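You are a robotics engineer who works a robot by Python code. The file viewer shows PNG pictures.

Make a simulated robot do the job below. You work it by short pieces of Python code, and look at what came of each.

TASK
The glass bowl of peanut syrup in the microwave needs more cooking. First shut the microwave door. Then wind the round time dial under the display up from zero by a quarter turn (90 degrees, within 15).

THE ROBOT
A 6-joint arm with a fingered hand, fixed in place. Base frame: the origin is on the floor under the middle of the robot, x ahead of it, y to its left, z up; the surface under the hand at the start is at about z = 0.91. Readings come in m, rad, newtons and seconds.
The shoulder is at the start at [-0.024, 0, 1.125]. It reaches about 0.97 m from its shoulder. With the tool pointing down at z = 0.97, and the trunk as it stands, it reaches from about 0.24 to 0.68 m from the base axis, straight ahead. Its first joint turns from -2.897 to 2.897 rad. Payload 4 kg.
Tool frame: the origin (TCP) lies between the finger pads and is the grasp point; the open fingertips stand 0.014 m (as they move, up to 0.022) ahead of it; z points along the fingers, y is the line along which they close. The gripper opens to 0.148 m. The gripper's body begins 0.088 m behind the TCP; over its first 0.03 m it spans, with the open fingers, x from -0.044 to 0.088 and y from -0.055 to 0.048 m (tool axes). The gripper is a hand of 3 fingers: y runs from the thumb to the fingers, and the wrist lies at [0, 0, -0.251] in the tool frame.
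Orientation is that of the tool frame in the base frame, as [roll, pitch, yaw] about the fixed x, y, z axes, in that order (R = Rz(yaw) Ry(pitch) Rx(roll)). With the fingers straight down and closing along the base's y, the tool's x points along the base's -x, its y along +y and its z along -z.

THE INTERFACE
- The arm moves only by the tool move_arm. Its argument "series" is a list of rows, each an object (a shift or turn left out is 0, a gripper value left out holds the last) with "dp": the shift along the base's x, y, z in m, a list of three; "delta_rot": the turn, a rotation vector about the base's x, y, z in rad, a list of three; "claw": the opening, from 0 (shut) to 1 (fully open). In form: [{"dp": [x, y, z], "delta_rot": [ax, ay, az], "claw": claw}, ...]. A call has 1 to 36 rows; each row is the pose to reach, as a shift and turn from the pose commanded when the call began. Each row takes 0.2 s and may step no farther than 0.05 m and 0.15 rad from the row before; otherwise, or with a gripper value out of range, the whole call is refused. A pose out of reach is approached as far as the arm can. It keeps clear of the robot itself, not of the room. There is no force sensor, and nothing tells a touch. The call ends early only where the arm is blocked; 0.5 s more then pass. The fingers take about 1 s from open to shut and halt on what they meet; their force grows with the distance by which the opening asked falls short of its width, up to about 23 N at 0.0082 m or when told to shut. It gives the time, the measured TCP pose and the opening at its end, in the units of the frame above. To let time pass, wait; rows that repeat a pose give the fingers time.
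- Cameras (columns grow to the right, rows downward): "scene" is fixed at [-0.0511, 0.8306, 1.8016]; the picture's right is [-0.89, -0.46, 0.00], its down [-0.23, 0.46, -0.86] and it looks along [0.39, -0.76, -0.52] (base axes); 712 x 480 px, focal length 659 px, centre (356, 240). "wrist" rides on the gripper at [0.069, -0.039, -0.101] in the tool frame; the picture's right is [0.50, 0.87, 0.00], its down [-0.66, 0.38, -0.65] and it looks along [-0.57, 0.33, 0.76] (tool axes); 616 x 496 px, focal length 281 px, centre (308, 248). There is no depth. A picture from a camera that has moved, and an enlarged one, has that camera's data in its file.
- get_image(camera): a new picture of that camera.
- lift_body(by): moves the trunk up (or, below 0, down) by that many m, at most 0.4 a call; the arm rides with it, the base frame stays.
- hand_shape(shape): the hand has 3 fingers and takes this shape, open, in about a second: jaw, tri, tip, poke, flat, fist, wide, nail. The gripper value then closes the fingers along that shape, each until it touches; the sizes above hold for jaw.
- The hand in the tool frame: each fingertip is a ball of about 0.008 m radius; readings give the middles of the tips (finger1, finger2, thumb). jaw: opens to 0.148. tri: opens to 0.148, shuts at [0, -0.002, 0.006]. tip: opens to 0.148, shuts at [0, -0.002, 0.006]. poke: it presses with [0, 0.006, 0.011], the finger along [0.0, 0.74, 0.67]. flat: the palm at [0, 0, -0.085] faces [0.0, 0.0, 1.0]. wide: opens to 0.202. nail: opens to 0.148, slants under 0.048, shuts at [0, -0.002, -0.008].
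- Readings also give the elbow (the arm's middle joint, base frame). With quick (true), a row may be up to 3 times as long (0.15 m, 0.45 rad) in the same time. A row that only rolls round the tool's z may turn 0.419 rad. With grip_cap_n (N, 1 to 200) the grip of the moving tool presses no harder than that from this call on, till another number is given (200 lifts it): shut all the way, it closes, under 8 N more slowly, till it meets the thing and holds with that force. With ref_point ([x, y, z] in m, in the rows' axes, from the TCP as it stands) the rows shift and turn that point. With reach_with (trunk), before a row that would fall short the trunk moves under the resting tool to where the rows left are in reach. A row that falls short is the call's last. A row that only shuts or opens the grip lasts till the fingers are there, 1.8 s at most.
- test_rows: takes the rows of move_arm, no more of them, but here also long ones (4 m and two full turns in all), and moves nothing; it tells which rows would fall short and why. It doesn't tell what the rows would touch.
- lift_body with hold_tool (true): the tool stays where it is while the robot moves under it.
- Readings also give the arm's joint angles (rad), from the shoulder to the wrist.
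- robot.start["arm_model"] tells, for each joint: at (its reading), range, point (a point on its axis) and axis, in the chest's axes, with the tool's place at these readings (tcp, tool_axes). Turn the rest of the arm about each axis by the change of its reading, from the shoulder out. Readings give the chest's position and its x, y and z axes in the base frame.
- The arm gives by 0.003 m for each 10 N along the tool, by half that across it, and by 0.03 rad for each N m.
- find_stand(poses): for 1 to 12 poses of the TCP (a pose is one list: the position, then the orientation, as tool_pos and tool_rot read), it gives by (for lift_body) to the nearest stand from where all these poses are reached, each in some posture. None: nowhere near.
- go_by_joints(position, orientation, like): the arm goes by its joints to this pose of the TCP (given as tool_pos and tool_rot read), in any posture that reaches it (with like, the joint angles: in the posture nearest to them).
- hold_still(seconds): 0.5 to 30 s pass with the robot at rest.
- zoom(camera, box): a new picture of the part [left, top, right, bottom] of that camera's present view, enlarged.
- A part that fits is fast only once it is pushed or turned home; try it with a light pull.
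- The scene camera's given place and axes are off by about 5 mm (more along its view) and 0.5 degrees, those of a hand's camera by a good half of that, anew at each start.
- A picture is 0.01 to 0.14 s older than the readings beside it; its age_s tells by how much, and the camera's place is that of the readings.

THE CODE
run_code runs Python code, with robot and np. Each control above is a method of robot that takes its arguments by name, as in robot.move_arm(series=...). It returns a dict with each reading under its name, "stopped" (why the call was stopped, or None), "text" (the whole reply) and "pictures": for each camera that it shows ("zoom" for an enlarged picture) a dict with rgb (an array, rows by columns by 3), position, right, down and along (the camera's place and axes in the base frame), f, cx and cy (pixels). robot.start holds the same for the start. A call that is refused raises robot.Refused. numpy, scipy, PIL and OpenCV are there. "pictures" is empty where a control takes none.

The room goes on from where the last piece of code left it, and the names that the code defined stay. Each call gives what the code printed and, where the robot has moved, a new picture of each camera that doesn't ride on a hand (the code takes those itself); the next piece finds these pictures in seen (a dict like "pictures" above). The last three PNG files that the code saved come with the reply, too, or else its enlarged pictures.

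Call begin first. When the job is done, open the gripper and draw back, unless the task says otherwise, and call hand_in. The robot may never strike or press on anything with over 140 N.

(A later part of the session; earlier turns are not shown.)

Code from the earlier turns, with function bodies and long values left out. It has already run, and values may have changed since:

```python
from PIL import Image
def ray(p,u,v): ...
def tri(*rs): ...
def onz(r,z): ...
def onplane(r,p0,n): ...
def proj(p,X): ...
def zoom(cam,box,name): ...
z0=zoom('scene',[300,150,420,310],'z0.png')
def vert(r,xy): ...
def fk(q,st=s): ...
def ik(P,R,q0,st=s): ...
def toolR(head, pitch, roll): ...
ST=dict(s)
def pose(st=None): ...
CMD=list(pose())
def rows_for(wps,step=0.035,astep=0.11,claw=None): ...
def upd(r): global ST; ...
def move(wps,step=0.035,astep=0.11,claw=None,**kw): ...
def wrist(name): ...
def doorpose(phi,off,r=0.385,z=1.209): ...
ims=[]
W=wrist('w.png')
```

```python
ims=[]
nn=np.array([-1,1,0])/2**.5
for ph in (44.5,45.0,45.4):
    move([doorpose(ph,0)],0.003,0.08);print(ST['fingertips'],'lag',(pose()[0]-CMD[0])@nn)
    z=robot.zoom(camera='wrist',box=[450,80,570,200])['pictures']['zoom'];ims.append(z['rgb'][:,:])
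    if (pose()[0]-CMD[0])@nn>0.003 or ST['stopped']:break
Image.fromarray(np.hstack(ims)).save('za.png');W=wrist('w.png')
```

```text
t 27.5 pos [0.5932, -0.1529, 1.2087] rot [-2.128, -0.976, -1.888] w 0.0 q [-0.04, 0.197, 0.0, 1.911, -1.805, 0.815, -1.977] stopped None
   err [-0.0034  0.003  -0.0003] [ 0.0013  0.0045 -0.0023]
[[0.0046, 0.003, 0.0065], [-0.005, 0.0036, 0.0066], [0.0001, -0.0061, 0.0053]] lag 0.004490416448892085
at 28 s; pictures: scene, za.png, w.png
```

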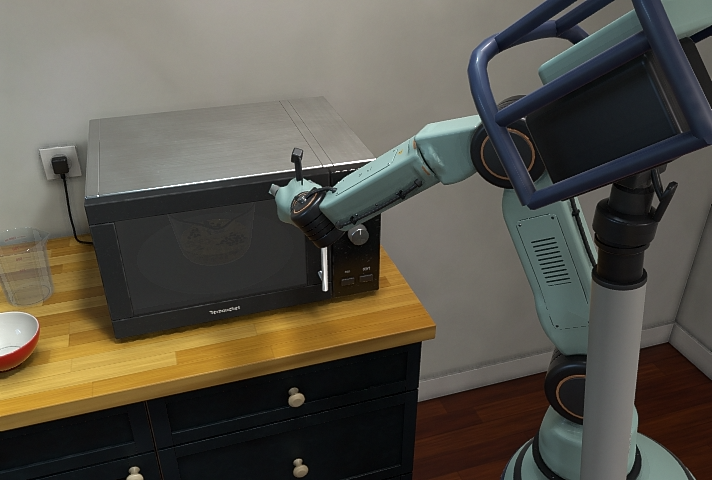

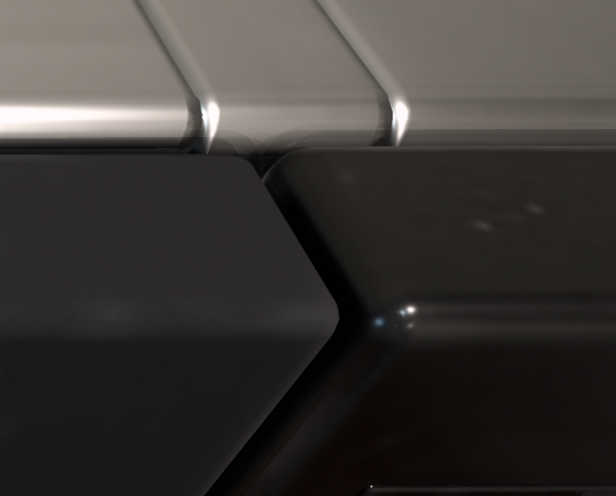

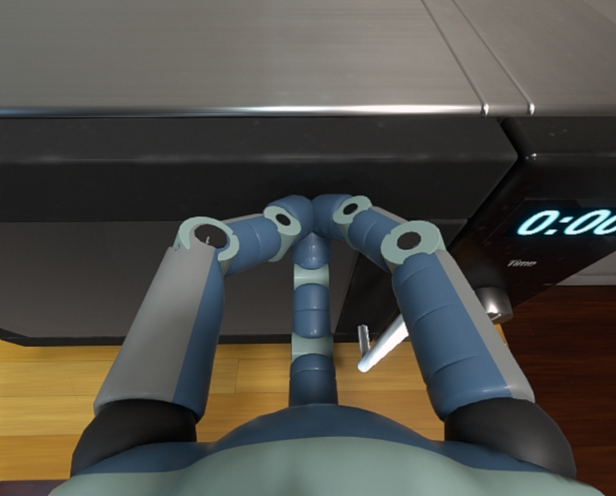

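```python
P,R=CMD
move([(P+nn*0.02,R)],0.01);move([(P+nn*0.13,R)],0.03)
r=robot.move_arm(series=[{'claw':0.6}]);upd(r);r=robot.hold_still(seconds=1.0);upd(r);print(r['fingertips'])
W2=wrist('w.png')
za=zoom('scene',[270,140,420,320],'za.png')
```

```text
t 28.4 pos [0.5838, -0.1407, 1.2088] rot [-2.126, -0.975, -1.887] w 0.0 q [-0.072, 0.171, 0.0, 1.948, -1.796, 0.845, -1.969] stopped None
   err [ 0.0014  0.001  -0.0002] [0.0019 0.0031 0.0004]
t 29.7 pos [0.5045, -0.0642, 1.2096] rot [-2.128, -0.979, -1.889] w 0.0 q [-0.307, 0.031, 0.0, 2.155, -1.688, 1.051, -1.93] stopped None
   err [-0.0002 -0.0003  0.0006] [-0.0015  0.0054 -0.0033]
t 30.8 pos [0.5049, -0.0642, 1.2096] rot [-2.129, -0.976, -1.89] w 0.0883 q [-0.307, 0.031, 0.0, 2.152, -1.686, 1.049, -1.932] stopped None
t 31.8 pos [0.5049, -0.0643, 1.2096] rot [-2.129, -0.976, -1.89] w 0.0884 q [-0.307, 0.031, 0.0, 2.152, -1.686, 1.049, -1.932] stopped None
[[0.0455, 0.0255, 0.006], [-0.0448, 0.0259, 0.0056], [-0.0002, -0.0527, 0.0058]]
at 32 s; pictures: scene, w.png, za.png
```

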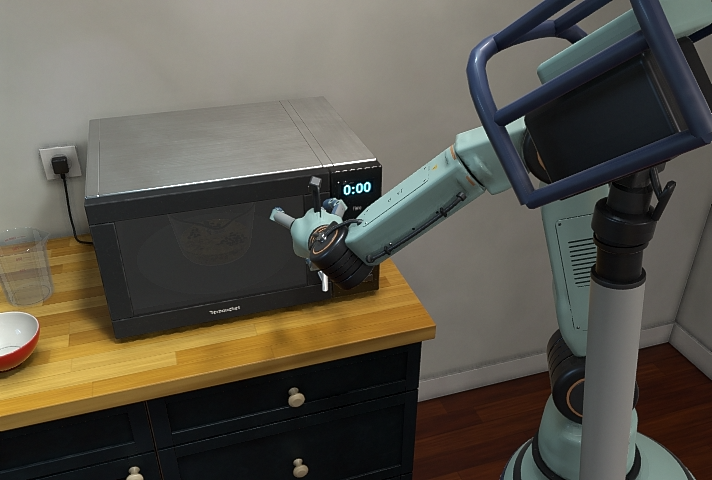

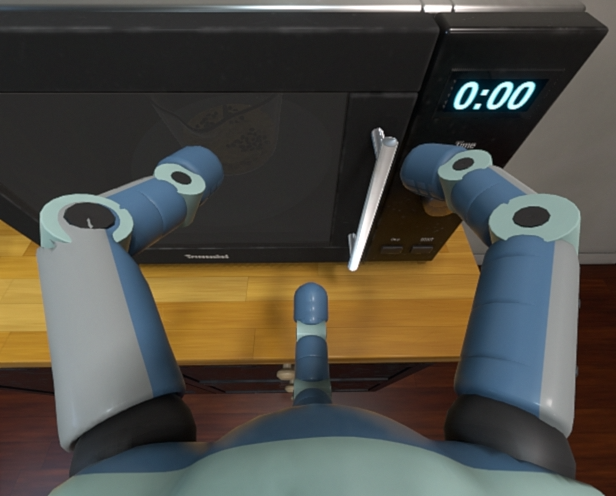

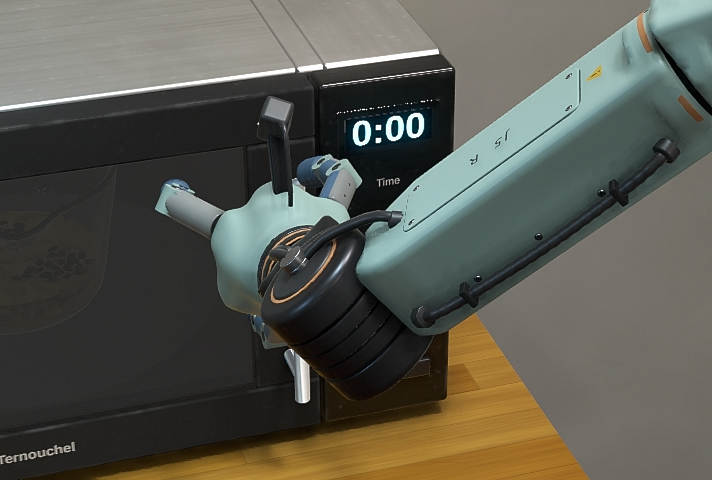

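```python
D=np.array([0.492,-0.248,1.082]);uu=np.array([-1,-1,0])/2**.5 # uu: to the right, seen from the front
q=ST['joint angles']
wp=[(D+nn*0.10+np.array([0,0,0.06]),toolR(-45,10,30)),(D+nn*0.07,toolR(-45,0,30))]
for P,R in wp+[(D,toolR(-45,0,30)),(D,toolR(-45,0,125))]:
    q,e=ik(P,R,q);print(P.round(3),q,e)
t=robot.test_rows(series=rows_for(wp+[(D,toolR(-45,0,30)),(D,toolR(-45,0,125))],0.04,0.14));print(t['text'])
if 'every row is in reach' in t['text']:
    move(wp[:1],0.025,0.08);robot.hold_still(seconds=0.5);W3=wrist('w3.png')
    move(wp[1:],0.025,0.08);upd(robot.hold_still(seconds=0.5));W4=wrist('w4.png')
    print(proj(W3,D),proj(W4,D))
```

```text
[ 0.421 -0.177  1.142] [ 0.007  0.036  0.     2.566 -2.262  1.118 -1.362] 0.0009
[ 0.443 -0.199  1.082] [ 0.07   0.42   0.     2.521 -2.424  1.513 -1.085] 0.0
[ 0.492 -0.248  1.082] [ 0.202  0.467  0.     2.349 -2.546  1.394 -1.134] 0.0
[ 0.492 -0.248  1.082] [ 0.202  0.467  0.     2.349 -2.546  1.394  0.524] 0.0
would fall short: row 5 (row 5: joint 3 at its end (1 is at the shoulder); short by 0.034 m and 0.087 rad; another posture of the arm reaches the last pose; with reach_with the robot looks for a place from which the rows are in reach)
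fingertips at the last pose, as now bent (base frame): [[0.481, -0.269, 1.034], [0.533, -0.216, 1.086], [0.476, -0.274, 1.124]]
at 32 s; pictures: scene
```

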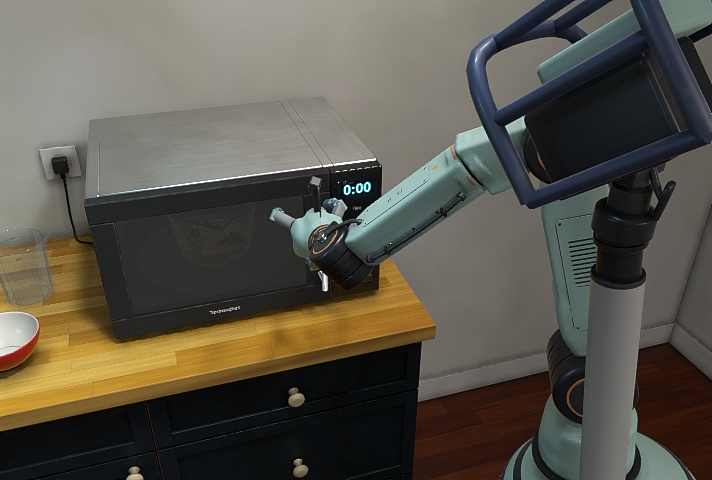

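```python
q=ST['joint angles']
wp=[(D+nn*0.075+np.array([0,0,0.085]),toolR(-45,10,30)),(D+nn*0.055,toolR(-45,0,30))]
for P,R in wp+[(D,toolR(-45,0,30)),(D,toolR(-45,0,125))]:
    q,e=ik(P,R,q);print(P.round(3),q,e)
t=robot.test_rows(series=rows_for(wp+[(D,toolR(-45,0,30)),(D,toolR(-45,0,125))],0.04,0.14));print(t['text'])
if 'every row is in reach' in t['text']:
    move(wp[:1],0.025,0.08);robot.hold_still(seconds=0.5);W3=wrist('w3.png');Z3=zoom('wrist',[248,90,368,210],'z3.png')
    print(proj(W3,D))
```

```text
[ 0.439 -0.195  1.167] [ 0.071 -0.005  0.     2.496 -2.284  1.019 -1.431] 0.0
[ 0.453 -0.209  1.082] [ 0.102  0.428  0.     2.486 -2.454  1.489 -1.097] 0.0
[ 0.492 -0.248  1.082] [ 0.202  0.467  0.     2.349 -2.546  1.394 -1.134] 0.0
[ 0.492 -0.248  1.082] [ 0.202  0.467  0.     2.349 -2.546  1.394  0.524] 0.0
every row is in reach
fingertips at the last pose, as now bent (base frame): [[0.481, -0.269, 1.034], [0.533, -0.216, 1.086], [0.476, -0.274, 1.124]]
t 33.7 pos [0.438, -0.1951, 1.1662] rot [-1.923, -1.021, -2.057] w 0.0884 q [0.07, -0.007, 0.0, 2.496, -2.276, 1.014, -1.436] stopped None
   err [-0.001  -0.0001 -0.0008] [ 0.0036  0.0059 -0.0042]
[309.1 232.9]
at 34 s; pictures: scene, w3.png, z3.png
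```

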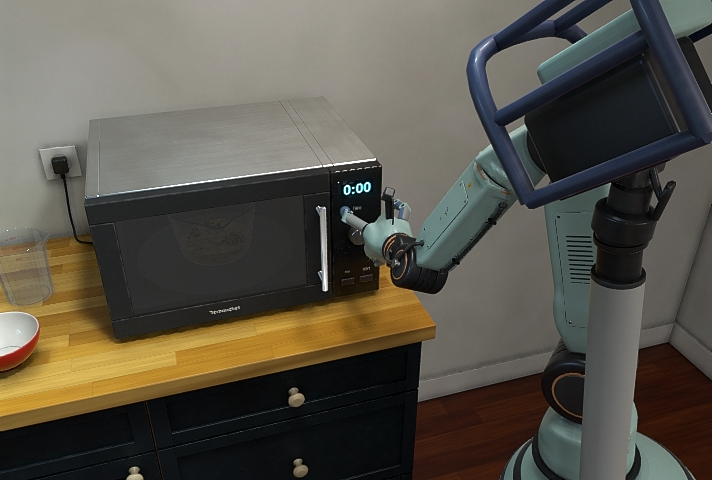

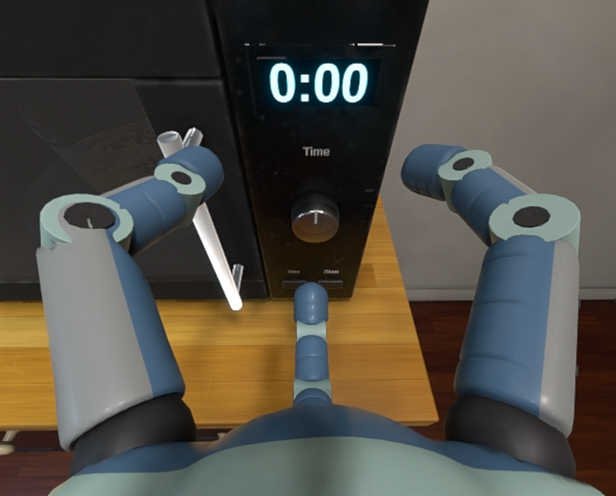

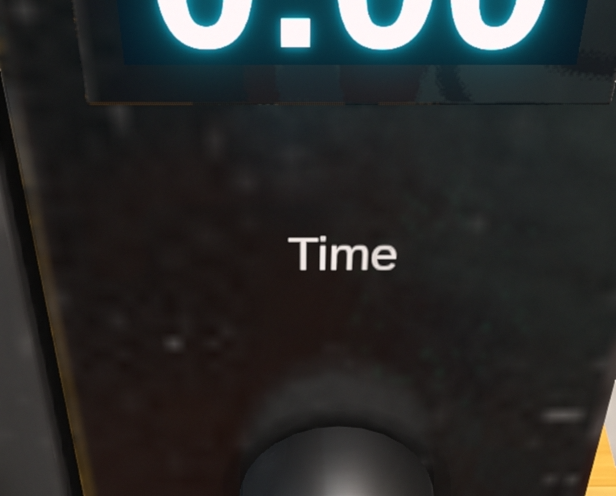

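```python
Z3=zoom('wrist',[265,170,365,270],'z3.png')
move(wp[1:],0.02,0.06);upd(robot.hold_still(seconds=0.5));W4=wrist('w4.png')
c=proj(W4,D);print(c)
Z4=zoom('wrist',[int(c[0]-55),int(c[1]-70),int(c[0]+65),int(c[1]+50)],'z4.png')
```

```text
t 35.6 pos [0.452, -0.2088, 1.0825] rot [-1.571, -1.043, -2.359] w 0.0885 q [0.105, 0.426, 0.0, 2.489, -2.456, 1.489, -1.093] stopped None
   err [-0.0011  0.0003  0.0005] [ 0.003  -0.0029 -0.003 ]
t 36.1 pos [0.4519, -0.2093, 1.0809] rot [-1.573, -1.046, -2.358] w 0.0885 q [0.101, 0.426, 0.0, 2.489, -2.452, 1.487, -1.094] stopped None
[307.1 176.4]
at 36 s; pictures: scene, z3.png, w4.png, z4.png
```

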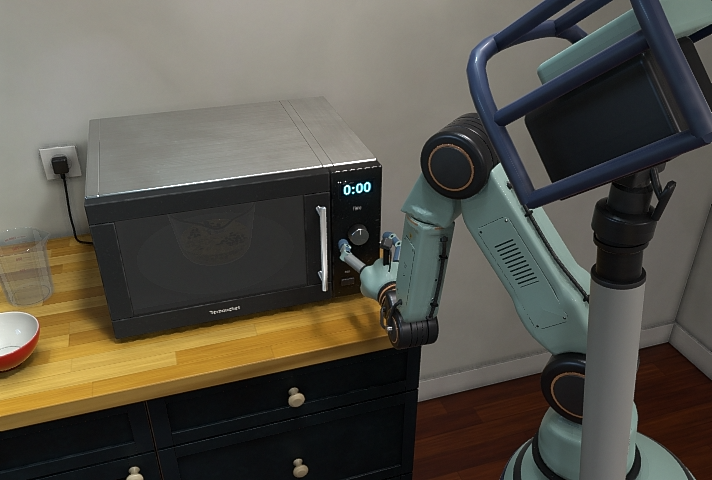

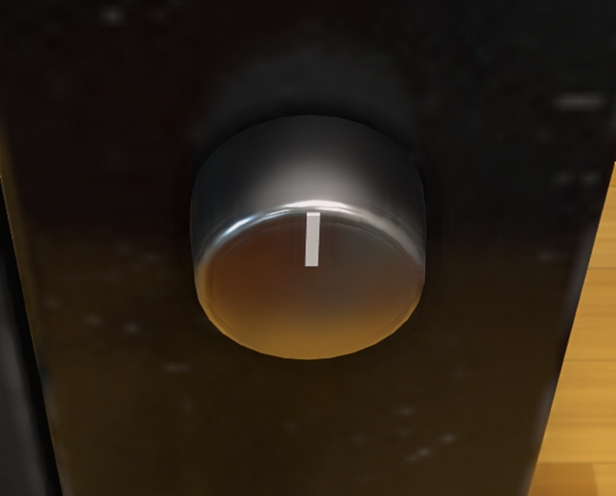

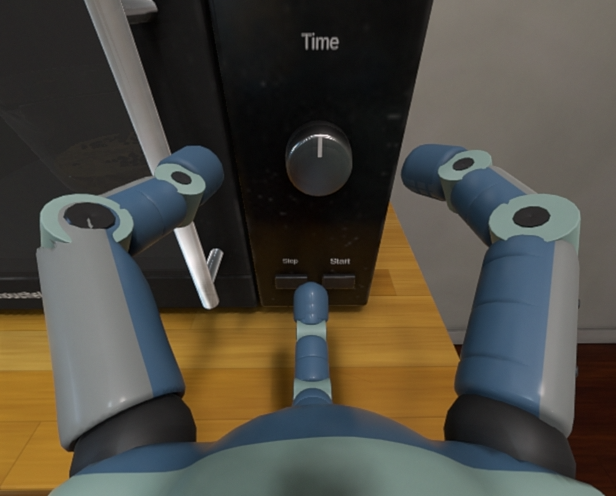

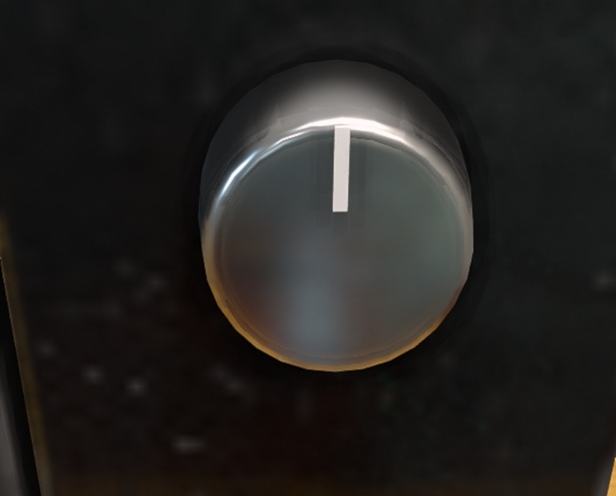

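```python
def loc(X): X=np.array(X);return np.array([X@uu,X@nn,X[2]]).round(4)
for n,a,b in [('inner',(311.5,266),(340,211.5)),('outer',(313.5,212.5),(342.5,126)),('centre',(310,283),(337,247))]:
    X,e=tri(ray(Z3,*a),ray(Z4,*b));print(n,X,loc(X),e)
X,e=tri(ray(W3,316,152),ray(W4,320,42));print('Time',loc(X),e)
X,e=tri(ray(W3,331.5,271),ray(W4,340,261));print('Start',loc(X),e)
X,e=tri(ray(Z3,311.5,266),ray(Z4,340,211.5),ray(z0,357.3,254));print('inner+scene',loc(X),e)
print('D',loc(D))
P,R=pose()
for f in ST['fingertips']: print(f,proj(W4,P+R@np.array(f)))
print('radius',136/Z4['f']*((D-Z4['position'])@Z4['along']))
Zs=zoom('scene',[330,195,400,265],'zs.png')
```

```text
inner [ 0.4868 -0.2517  1.0946] [-0.1662 -0.5222  1.0946] [0.001, 0.001]
outer [ 0.4874 -0.2525  1.1059] [-0.1661 -0.5232  1.1059] [0.001, 0.001]
centre [ 0.4881 -0.2529  1.0885] [-0.1663 -0.524   1.0885] [0.0009, 0.0009]
Time [-0.1667 -0.545   1.1464] [0.001, 0.001]
Start [-0.1449 -0.5458  0.9901] [0.001, 0.001]
inner+scene [-0.1672 -0.5292  1.0883] [0.0007, 0.0038, 0.0036]
D [-0.1725 -0.5233  1.082 ]
[0.0455, 0.0255, 0.006] [417.5 174.8]
[-0.0448, 0.0259, 0.0056] [308.9 297.2]
[-0.0002, -0.0527, 0.0058] [199.2 175.8]
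radius 0.019996228876085646
at 36 s; pictures: zs.png
```

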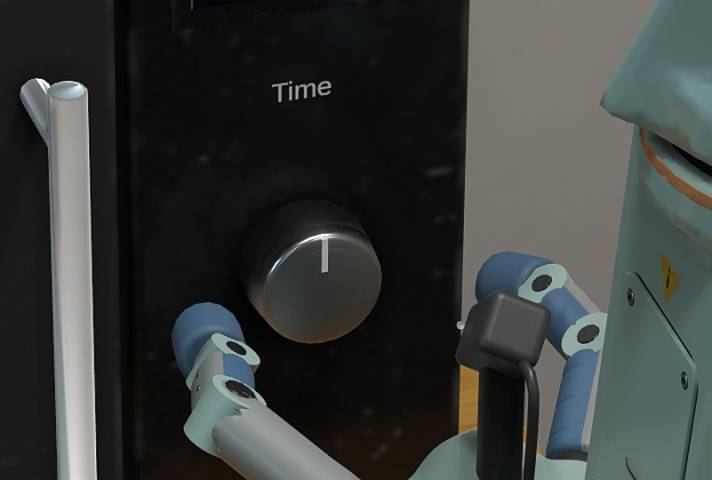

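```python
def fromloc(u,n,z): return u*uu+n*nn+np.array([0,0,z])
DU,DN,DZ=-0.1675,-0.5225,1.0885
def dp(off,roll): return fromloc(DU,DN+off,DZ),toolR(-45,0,roll)
move([dp(0.035,30)],0.01,0.06,claw=0.42);upd(robot.hold_still(seconds=0.8));print(ST['fingertips'],loc(ST['tool_pos']))
Za=zoom('wrist',[241,105,381,245],'za.png');Pa=pose()
move([dp(0.035,120)],0.01,0.14);upd(robot.hold_still(seconds=0.8));print(loc(ST['tool_pos']))
Zb=zoom('wrist',[241,105,381,245],'zb.png');Pb=pose();W=wrist('w.png')
```

```text
t 37.1 pos [0.4647, -0.2255, 1.0885] rot [-1.575, -1.046, -2.358] w 0.0568 q [0.152, 0.417, 0.0, 2.447, -2.498, 1.438, -1.117] stopped None
   err [0.0015 0.0008 0.    ] [ 0.0023  0.0006 -0.0054]
t 37.9 pos [0.4647, -0.2253, 1.0886] rot [-1.575, -1.046, -2.358] w 0.0618 q [0.152, 0.417, 0.0, 2.447, -2.499, 1.44, -1.117] stopped None
[[0.0334, 0.0187, 0.0061], [-0.0332, 0.0191, 0.006], [0.0002, -0.0387, 0.0063]] [-0.1693 -0.4879  1.0886]
t 40.7 pos [0.4638, -0.2258, 1.0881] rot [-1.573, 0.53, -2.355] w 0.0618 q [0.155, 0.419, 0.0, 2.449, -2.506, 1.442, 0.461] stopped None
   err [ 0.0006  0.0005 -0.0004] [ 0.0059 -0.0032  0.0023]
t 41.5 pos [0.4637, -0.2258, 1.0881] rot [-1.572, 0.527, -2.354] w 0.0618 q [0.155, 0.419, 0.0, 2.449, -2.506, 1.44, 0.459] stopped None
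[-0.1682 -0.4876  1.0881]
at 41 s; pictures: scene, za.png, zb.png, w.png
```

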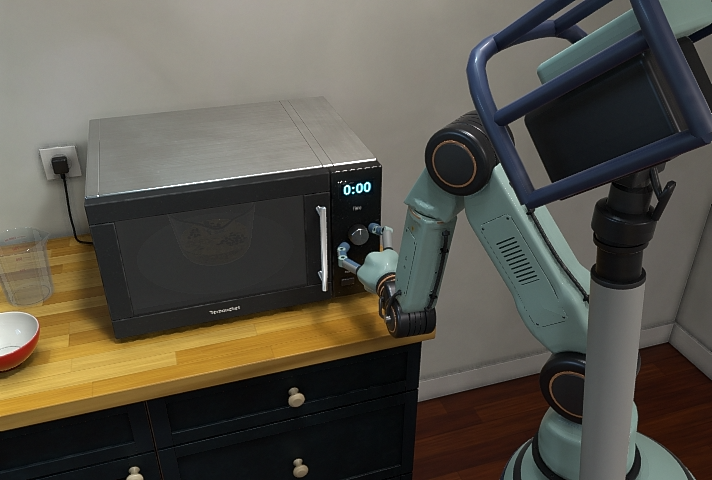

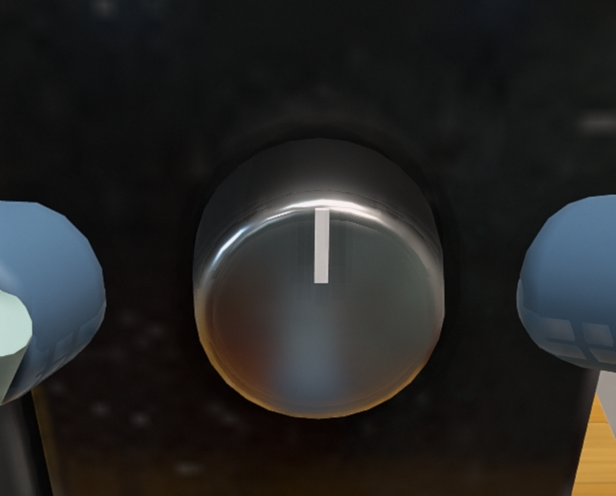

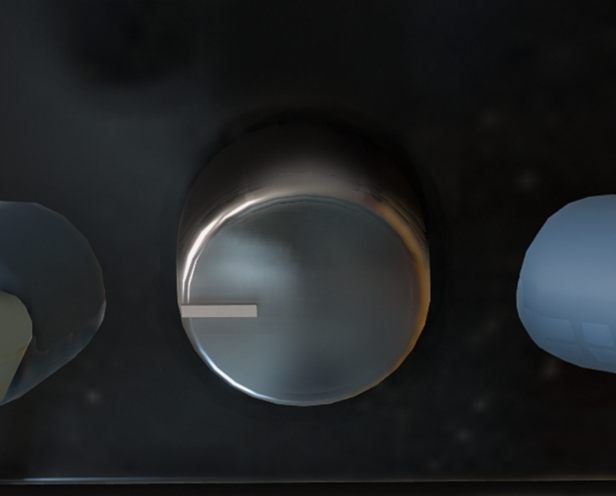

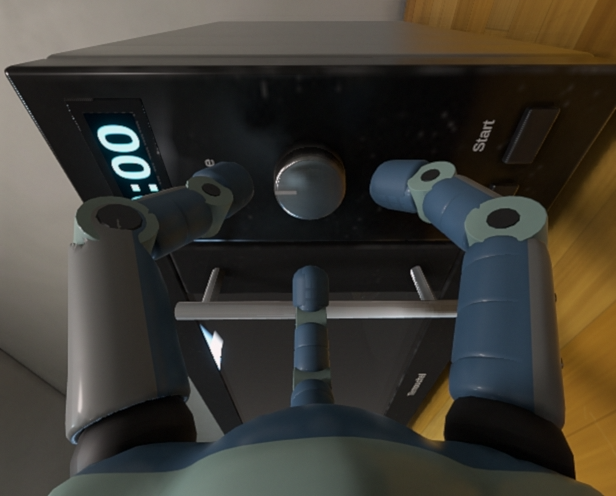

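```python
pl=fromloc(0,DN,0)
def solve(a,b):
    A=onplane(ray(Za,*a),pl,nn);B=onplane(ray(Zb,*b),pl,nn)
    E=np.c_[uu,[0,0,1]].T
    M=np.block([[np.eye(2),E@Pa[1][:,:2]],[np.eye(2),E@Pb[1][:,:2]]])
    x=np.linalg.solve(M,np.r_[E@A,E@B]);print(loc(A),loc(B),'X',x[:2].round(4),'e',x[2:].round(4));return x
solve((321.5,283),(257,311));solve((322,208),(181,311));x=solve((319,323),(304,309))
print(loc(onplane(ray(Za,319,418),pl,nn)),loc(onplane(ray(Za,194,310),pl,nn)),loc(onplane(ray(Za,444,310),pl,nn)))
print(loc(onplane(ray(Zb,304,405),pl,nn)),loc(onplane(ray(Zb,178,296),pl,nn)),loc(onplane(ray(Zb,430,296),pl,nn)))
```

```text
[-0.1653 -0.5226  1.094 ] [-0.1671 -0.5225  1.0932] X [-0.1666  1.0945] e [0.0002 0.0014]
[-0.1654 -0.5225  1.106 ] [-0.1671 -0.5225  1.1049] X [-0.1668  1.1063] e [0.0004 0.0014]
[-0.1657 -0.5225  1.0871] [-0.1668 -0.5225  1.0859] X [-0.1668  1.0871] e [0.0006 0.001 ]
[-0.1654 -0.5225  1.0688] [-0.185  -0.5225  1.0895] [-0.1462 -0.5226  1.0893]
[-0.1848 -0.5225  1.0859] [-0.1645 -0.5225  1.1051] [-0.1647 -0.5225  1.0667]
at 41 s; pictures: none, as the robot has not moved
```

```python
DU,DZ=-0.1665,1.0876
move([dp(0.035,30)],0.01,0.14)
move([dp(0.006,30)],0.008);move([dp(-0.002,30)],0.003);upd(robot.hold_still(seconds=0.6));print(loc(ST['tool_pos']),ST['fingertips'])
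W=wrist('w.png');Zs=zoom('scene',[330,200,400,270],'zs.png')
```

```text
t 44.2 pos [0.4643, -0.2275, 1.0871] rot [-1.576, -1.044, -2.354] w 0.0618 q [0.159, 0.421, 0.0, 2.447, -2.505, 1.442, -1.112] stopped None
   err [ 0.0019 -0.0005 -0.0005] [ 0.0041 -0.0004 -0.0023]
t 45.4 pos [0.4832, -0.2476, 1.087] rot [-1.575, -1.043, -2.355] w 0.0618 q [0.206, 0.443, 0.0, 2.375, -2.548, 1.393, -1.127] stopped None
   err [ 0.0002 -0.0001 -0.0006] [ 0.0045 -0.0015 -0.0024]
t 46.5 pos [0.4886, -0.2546, 1.0874] rot [-1.575, -1.043, -2.355] w 0.0618 q [0.223, 0.449, 0.0, 2.356, -2.562, 1.377, -1.131] stopped None
   err [-0.     -0.0015 -0.0002] [ 0.0045 -0.0015 -0.0024]
t 47.1 pos [0.4886, -0.2542, 1.0874] rot [-1.575, -1.043, -2.355] w 0.0618 q [0.222, 0.449, 0.0, 2.356, -2.562, 1.379, -1.131] stopped None
[-0.1657 -0.5252  1.0874] [[0.0344, 0.0195, 0.0061], [-0.0332, 0.0191, 0.006], [0.0002, -0.0387, 0.0063]]
at 47 s; pictures: scene, w.png, zs.png
```

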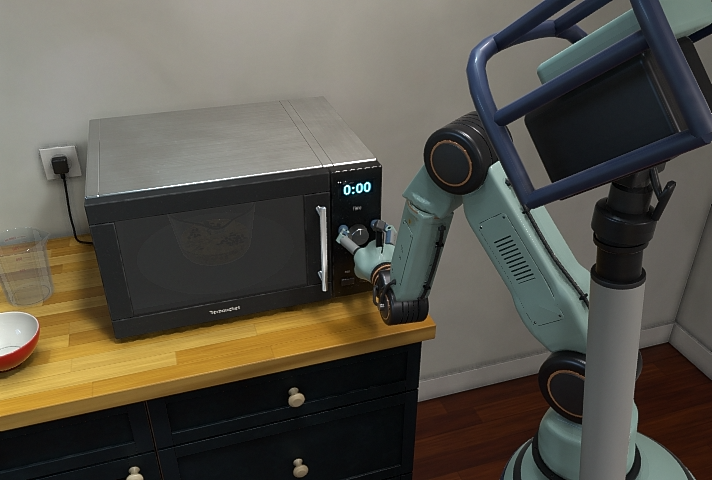

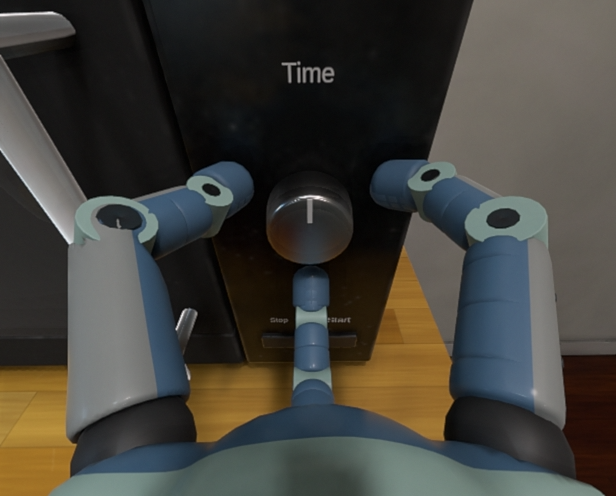

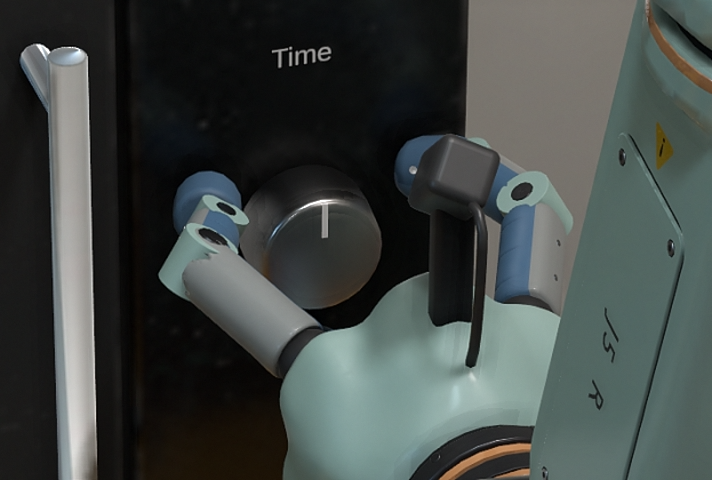

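```python
r=robot.move_arm(series=[{'claw':0.34},{'claw':0.28},{'claw':0.2},{'claw':0.0}],grip_cap_n=10);upd(r);print(r['fingertips'])
upd(robot.hold_still(seconds=1.0));print(ST['text'],loc(ST['tool_pos']))
W=wrist('w.png');Zs=zoom('scene',[330,200,400,270],'zs.png')
```

```text
t 48.8 pos [0.4886, -0.2545, 1.0874] rot [-1.575, -1.043, -2.355] w 0.041 q [0.223, 0.449, 0.0, 2.356, -2.562, 1.379, -1.131] stopped None
[[0.0225, 0.0123, 0.0054], [-0.0208, 0.0128, 0.0048], [0.0, -0.0271, 0.0055]]
t 49.8 pos [0.4886, -0.2544, 1.0874] rot [-1.575, -1.043, -2.355] w 0.041 q [0.223, 0.449, 0.0, 2.356, -2.562, 1.379, -1.131] stopped None
time_s: 49.8
tool_pos: [0.4886, -0.2544, 1.0874]
tool_rot: [-1.575, -1.043, -2.355]
gripper_width: 0.041
shape: jaw
fingertips: [[0.0225, 0.0123, 0.0054], [-0.0208, 0.0128, 0.0048], [0.0, -0.0271, 0.0055]]
joint angles: [0.223, 0.449, 0.0, 2.356, -2.562, 1.379, -1.131]
elbow: [0.2067, -0.0415, 1.4181]
trunk travel left (down, up): [-0.275, 0.042]
chest position: [-0.055, 0.001, 1.1285]
chest axes: [[0.9912, 0.0, -0.1322], [0.0, 1.0, 0.0001], [0.1322, -0.0001, 0.9912]] [-0.1656 -0.5254  1.0874]
at 50 s; pictures: scene, w.png, zs.png
```

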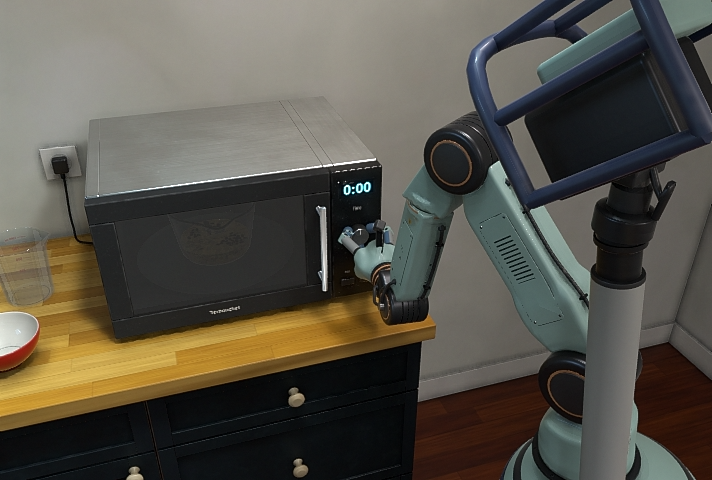

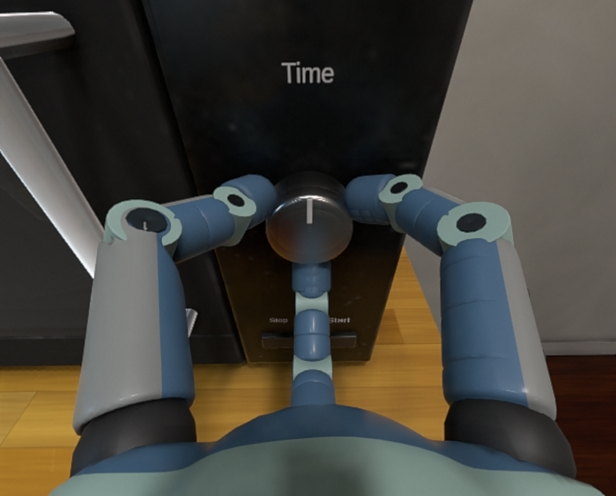

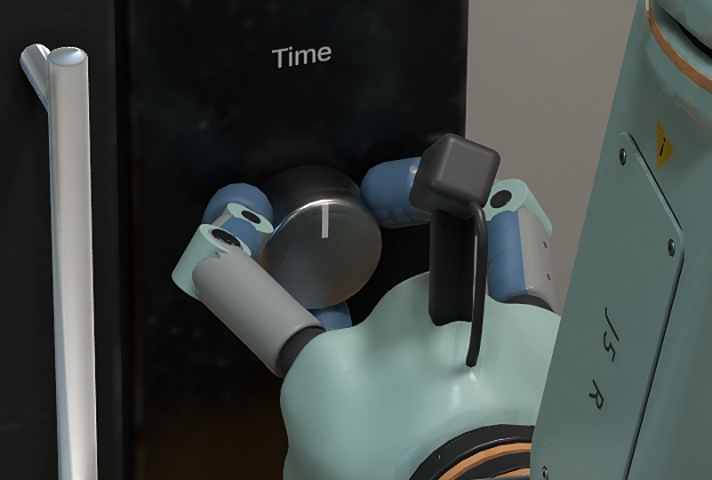

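```python
move([dp(-0.002,45)],0.01,0.06);upd(robot.hold_still(seconds=0.5));print(ST['fingertips'])
W=wrist('w.png');Zs=zoom('scene',[315,175,405,265],'zs.png')
```

```text
t 51.1 pos [0.4887, -0.2542, 1.0872] rot [-1.574, -0.79, -2.357] w 0.0406 q [0.223, 0.45, 0.0, 2.356, -2.564, 1.382, -0.874] stopped None
   err [ 0.0001 -0.0011 -0.0004] [-0.0017  0.0049 -0.0031]
t 51.6 pos [0.4887, -0.2542, 1.0871] rot [-1.574, -0.79, -2.357] w 0.0405 q [0.222, 0.452, 0.0, 2.356, -2.564, 1.382, -0.876] stopped None
[[0.0225, 0.0123, 0.0054], [-0.0208, 0.0128, 0.0048], [0.0, -0.0271, 0.0055]]
at 52 s; pictures: scene, w.png, zs.png
```

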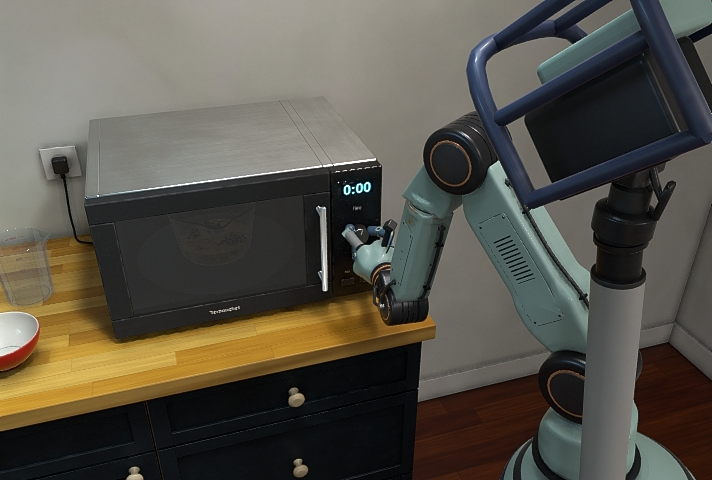

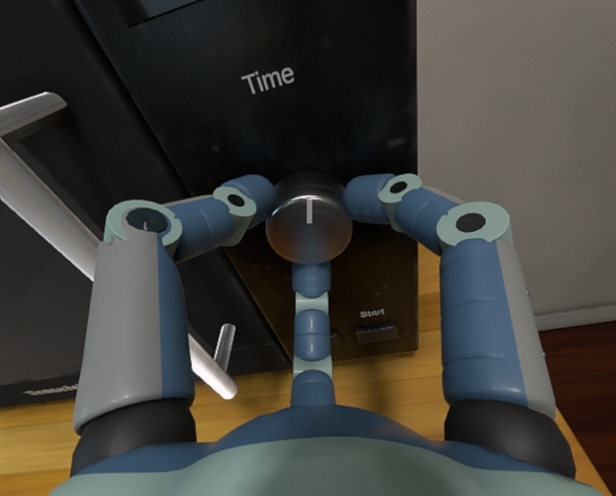

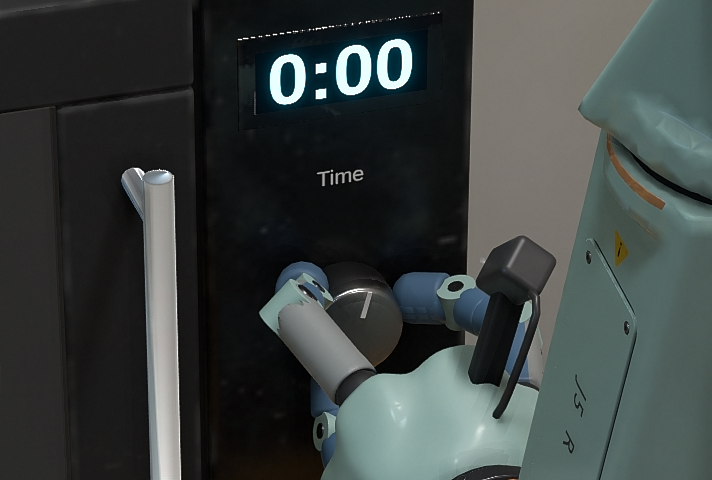

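```python
move([dp(-0.002,80)],0.01,0.07);upd(robot.hold_still(seconds=0.5));print(ST['fingertips'])
W=wrist('w.png');Zs=zoom('scene',[315,175,405,265],'zs.png')
```

```text
t 53.8 pos [0.4888, -0.2527, 1.0859] rot [-1.571, -0.174, -2.357] w 0.04 q [0.222, 0.452, 0.0, 2.356, -2.566, 1.384, -0.26] stopped None
   err [ 0.0002  0.0004 -0.0017] [ 0.0005 -0.0002 -0.0008]
t 54.3 pos [0.4888, -0.2527, 1.0859] rot [-1.571, -0.174, -2.357] w 0.04 q [0.222, 0.452, 0.0, 2.356, -2.566, 1.384, -0.26] stopped None
[[0.0207, 0.0121, 0.0045], [-0.0218, 0.0122, 0.0047], [0.0, -0.0271, 0.0055]]
at 54 s; pictures: scene, w.png, zs.png
```

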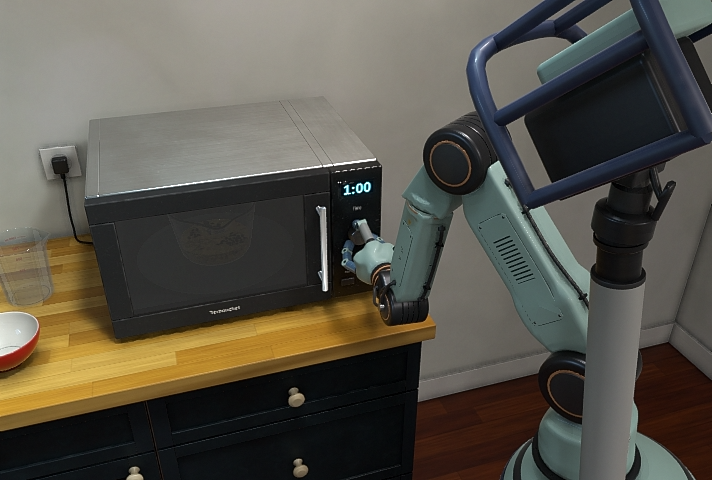

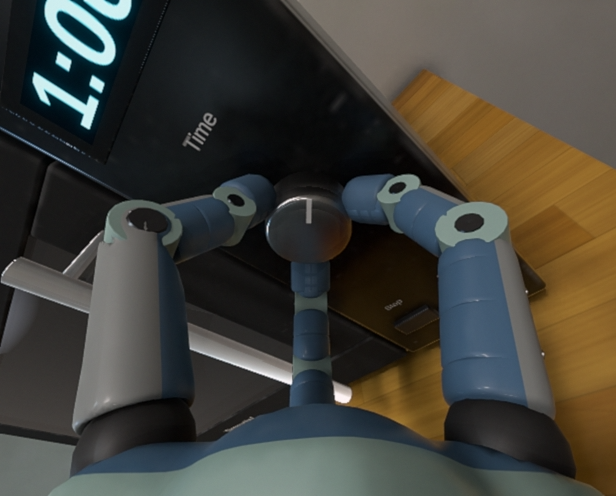

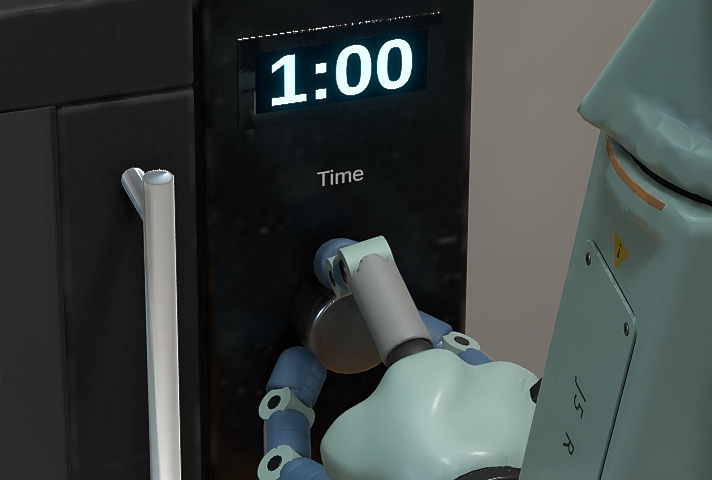

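```python
move([dp(-0.002,120.5)],0.01,0.07);upd(robot.hold_still(seconds=0.5));print(ST['fingertips'])
W=wrist('w.png');Zs=zoom('scene',[315,175,405,265],'zs.png')
```

```text
t 57.1 pos [0.4898, -0.2512, 1.0871] rot [-1.578, 0.531, -2.355] w 0.0396 q [0.222, 0.447, 0.0, 2.358, -2.566, 1.375, 0.443] stopped None
   err [ 0.0012  0.0019 -0.0005] [0.0035 0.0053 0.0048]
t 57.6 pos [0.4898, -0.2512, 1.0872] rot [-1.578, 0.531, -2.355] w 0.0396 q [0.222, 0.447, 0.0, 2.358, -2.566, 1.375, 0.442] stopped None
[[0.022, 0.0118, 0.0054], [-0.0206, 0.0122, 0.0049], [0.0, -0.0271, 0.0055]]
at 58 s; pictures: scene, w.png, zs.png
```

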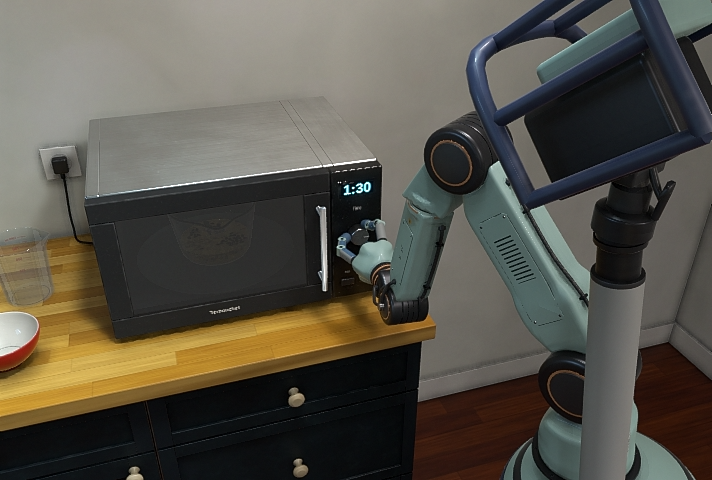

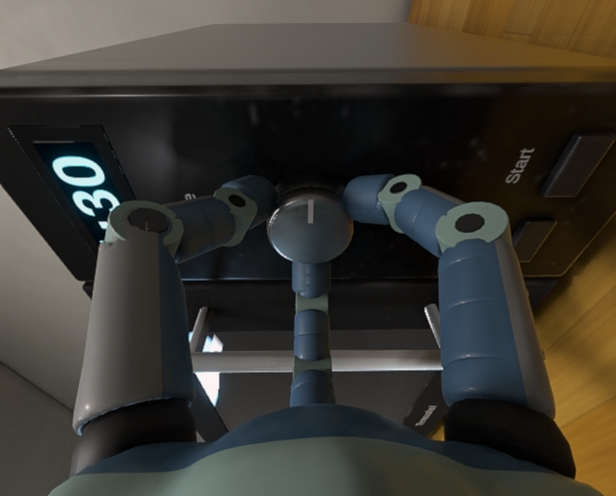

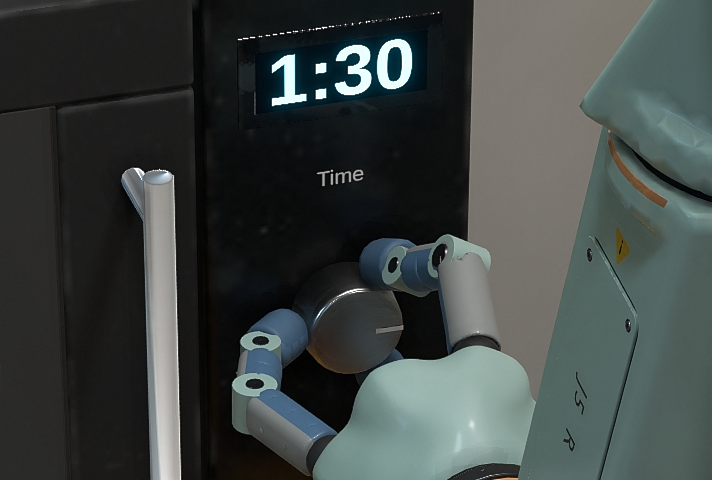

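```python
r=robot.move_arm(series=[{'claw':0.42}]);upd(r);upd(robot.hold_still(seconds=1.0));print(ST['fingertips'])
if min(np.linalg.norm(f[:2]) for f in ST['fingertips'])>0.033:
    move([dp(0.045,120.5)],0.01)
    move([dp(0.045,30)],0.01,0.14);upd(robot.hold_still(seconds=0.8))
    Zf=zoom('wrist',[241,100,381,240],'zf.png');W=wrist('w.png')
```

```text
t 59.4 pos [0.4896, -0.251, 1.0874] rot [-1.573, 0.53, -2.354] w 0.0638 q [0.22, 0.447, 0.0, 2.358, -2.566, 1.377, 0.443] stopped None
t 60.4 pos [0.4895, -0.251, 1.0874] rot [-1.573, 0.53, -2.354] w 0.0638 q [0.22, 0.447, 0.0, 2.358, -2.566, 1.377, 0.443] stopped None
[[0.0339, 0.0192, 0.0062], [-0.0333, 0.0186, 0.0048], [0.0001, -0.0387, 0.0049]]
t 61.9 pos [0.4555, -0.2206, 1.0859] rot [-1.573, 0.53, -2.354] w 0.0638 q [0.141, 0.415, 0.0, 2.477, -2.496, 1.463, 0.475] stopped None
   err [ 0.0001 -0.0007 -0.0017] [-0.0003  0.003   0.0033]
t 64.6 pos [0.4561, -0.2192, 1.0858] rot [-1.58, -1.047, -2.352] w 0.0638 q [0.138, 0.412, 0.0, 2.475, -2.485, 1.457, -1.108] stopped None
   err [ 0.0007  0.0007 -0.0018] [ 0.0034  0.0031 -0.0038]
t 65.4 pos [0.4561, -0.2192, 1.0858] rot [-1.58, -1.042, -2.35] w 0.0638 q [0.138, 0.412, 0.0, 2.475, -2.485, 1.457, -1.105] stopped None
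at 65 s; pictures: scene, zf.png, w.png
```

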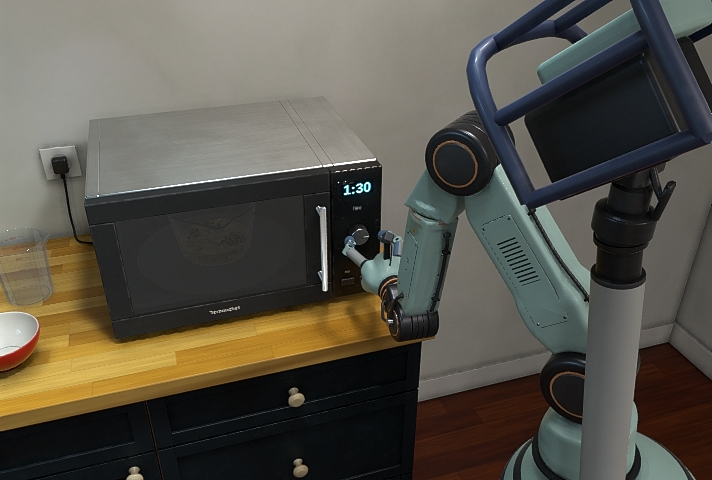

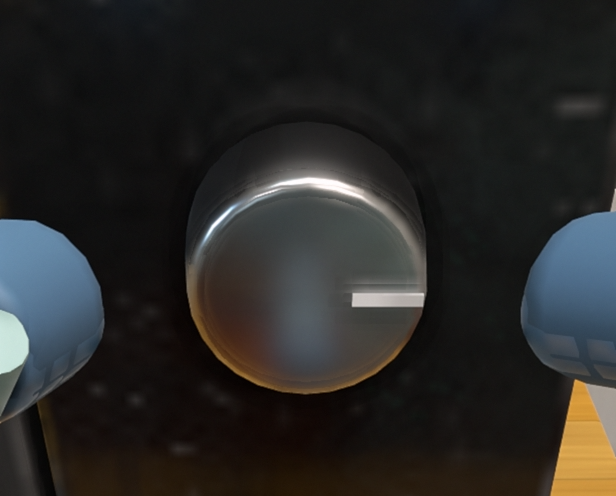

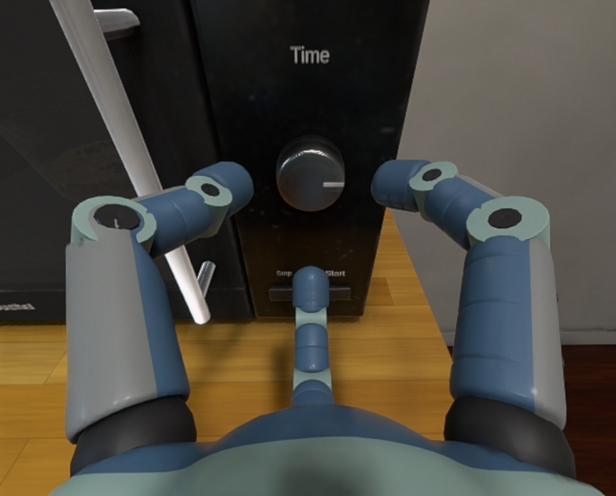

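```python
def ang(Z,a,b):
    A=loc(onplane(ray(Z,*a),pl,nn));B=loc(onplane(ray(Z,*b),pl,nn));return np.degrees(np.arctan2(B[0]-A[0],B[2]-A[2]))
print('before',ang(Za,(321.5,283),(322,208)),'after',ang(Zf,(352,300),(424,300)))
wp=[(D+nn*0.075+np.array([0,0,0.085]),toolR(-45,10,30)),(fromloc(-0.17,-0.39,1.28),toolR(-45,30,30))]
t=robot.test_rows(series=rows_for(wp,0.025,0.08));print(t['text'])
if 'every row is in reach' in t['text']:
    move(wp,0.025,0.08)
    upd(robot.move_arm(series=[{'claw':1.0}],grip_cap_n=200));upd(robot.hold_still(seconds=3))
    W=wrist('w.png');Zs=zoom('scene',[60,90,420,350],'zs.png')
```

```text
before -0.4774537773095244 after 90.48969559312917
every row is in reach
fingertips at the last pose, as now bent (base frame): [[0.383, -0.19, 1.294], [0.386, -0.146, 1.244], [0.43, -0.142, 1.294]]
t 67.8 pos [0.3972, -0.1572, 1.2802] rot [-2.432, -0.846, -1.64] w 0.0636 q [0.014, -0.417, 0.0, 2.222, -1.178, 0.709, -2.66] stopped None
   err [ 0.0012 -0.0016  0.0002] [ 0.0022  0.0026 -0.0006]
t 69.0 pos [0.3974, -0.1576, 1.2799] rot [-2.432, -0.848, -1.641] w 0.1472 q [0.016, -0.417, 0.0, 2.224, -1.182, 0.709, -2.656] stopped None
t 72.0 pos [0.3974, -0.1576, 1.2799] rot [-2.432, -0.848, -1.641] w 0.1472 q [0.016, -0.417, 0.0, 2.224, -1.182, 0.709, -2.656] stopped None
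at 72 s; pictures: scene, w.png, zs.png
```

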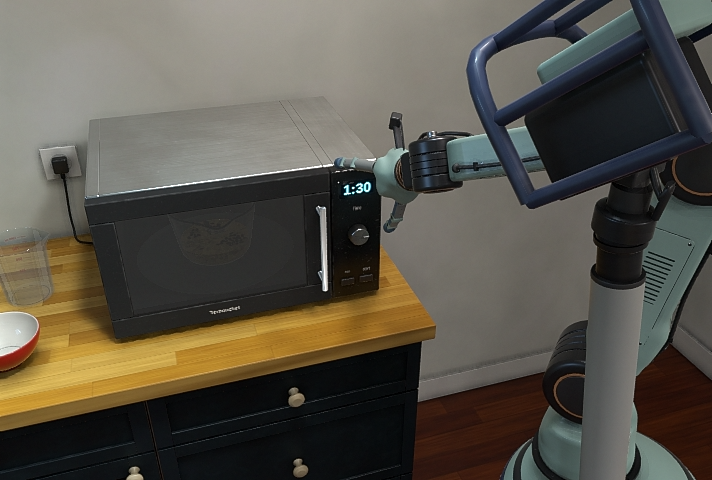

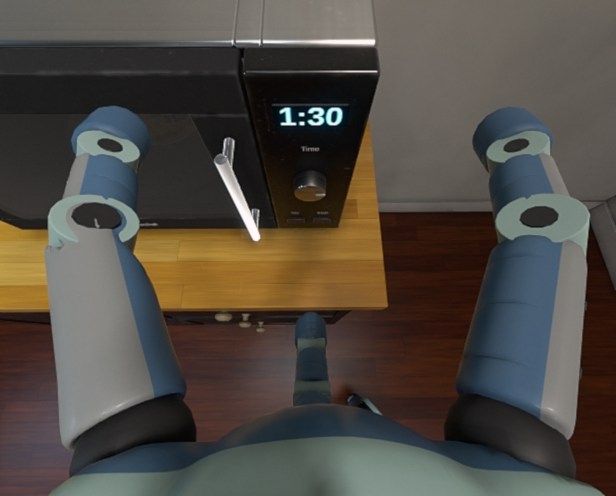

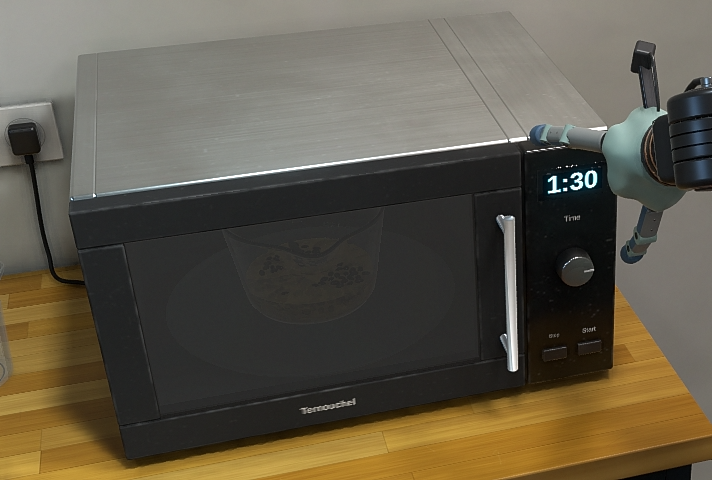

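Request:
hand_in()

```text
Handed in.
```

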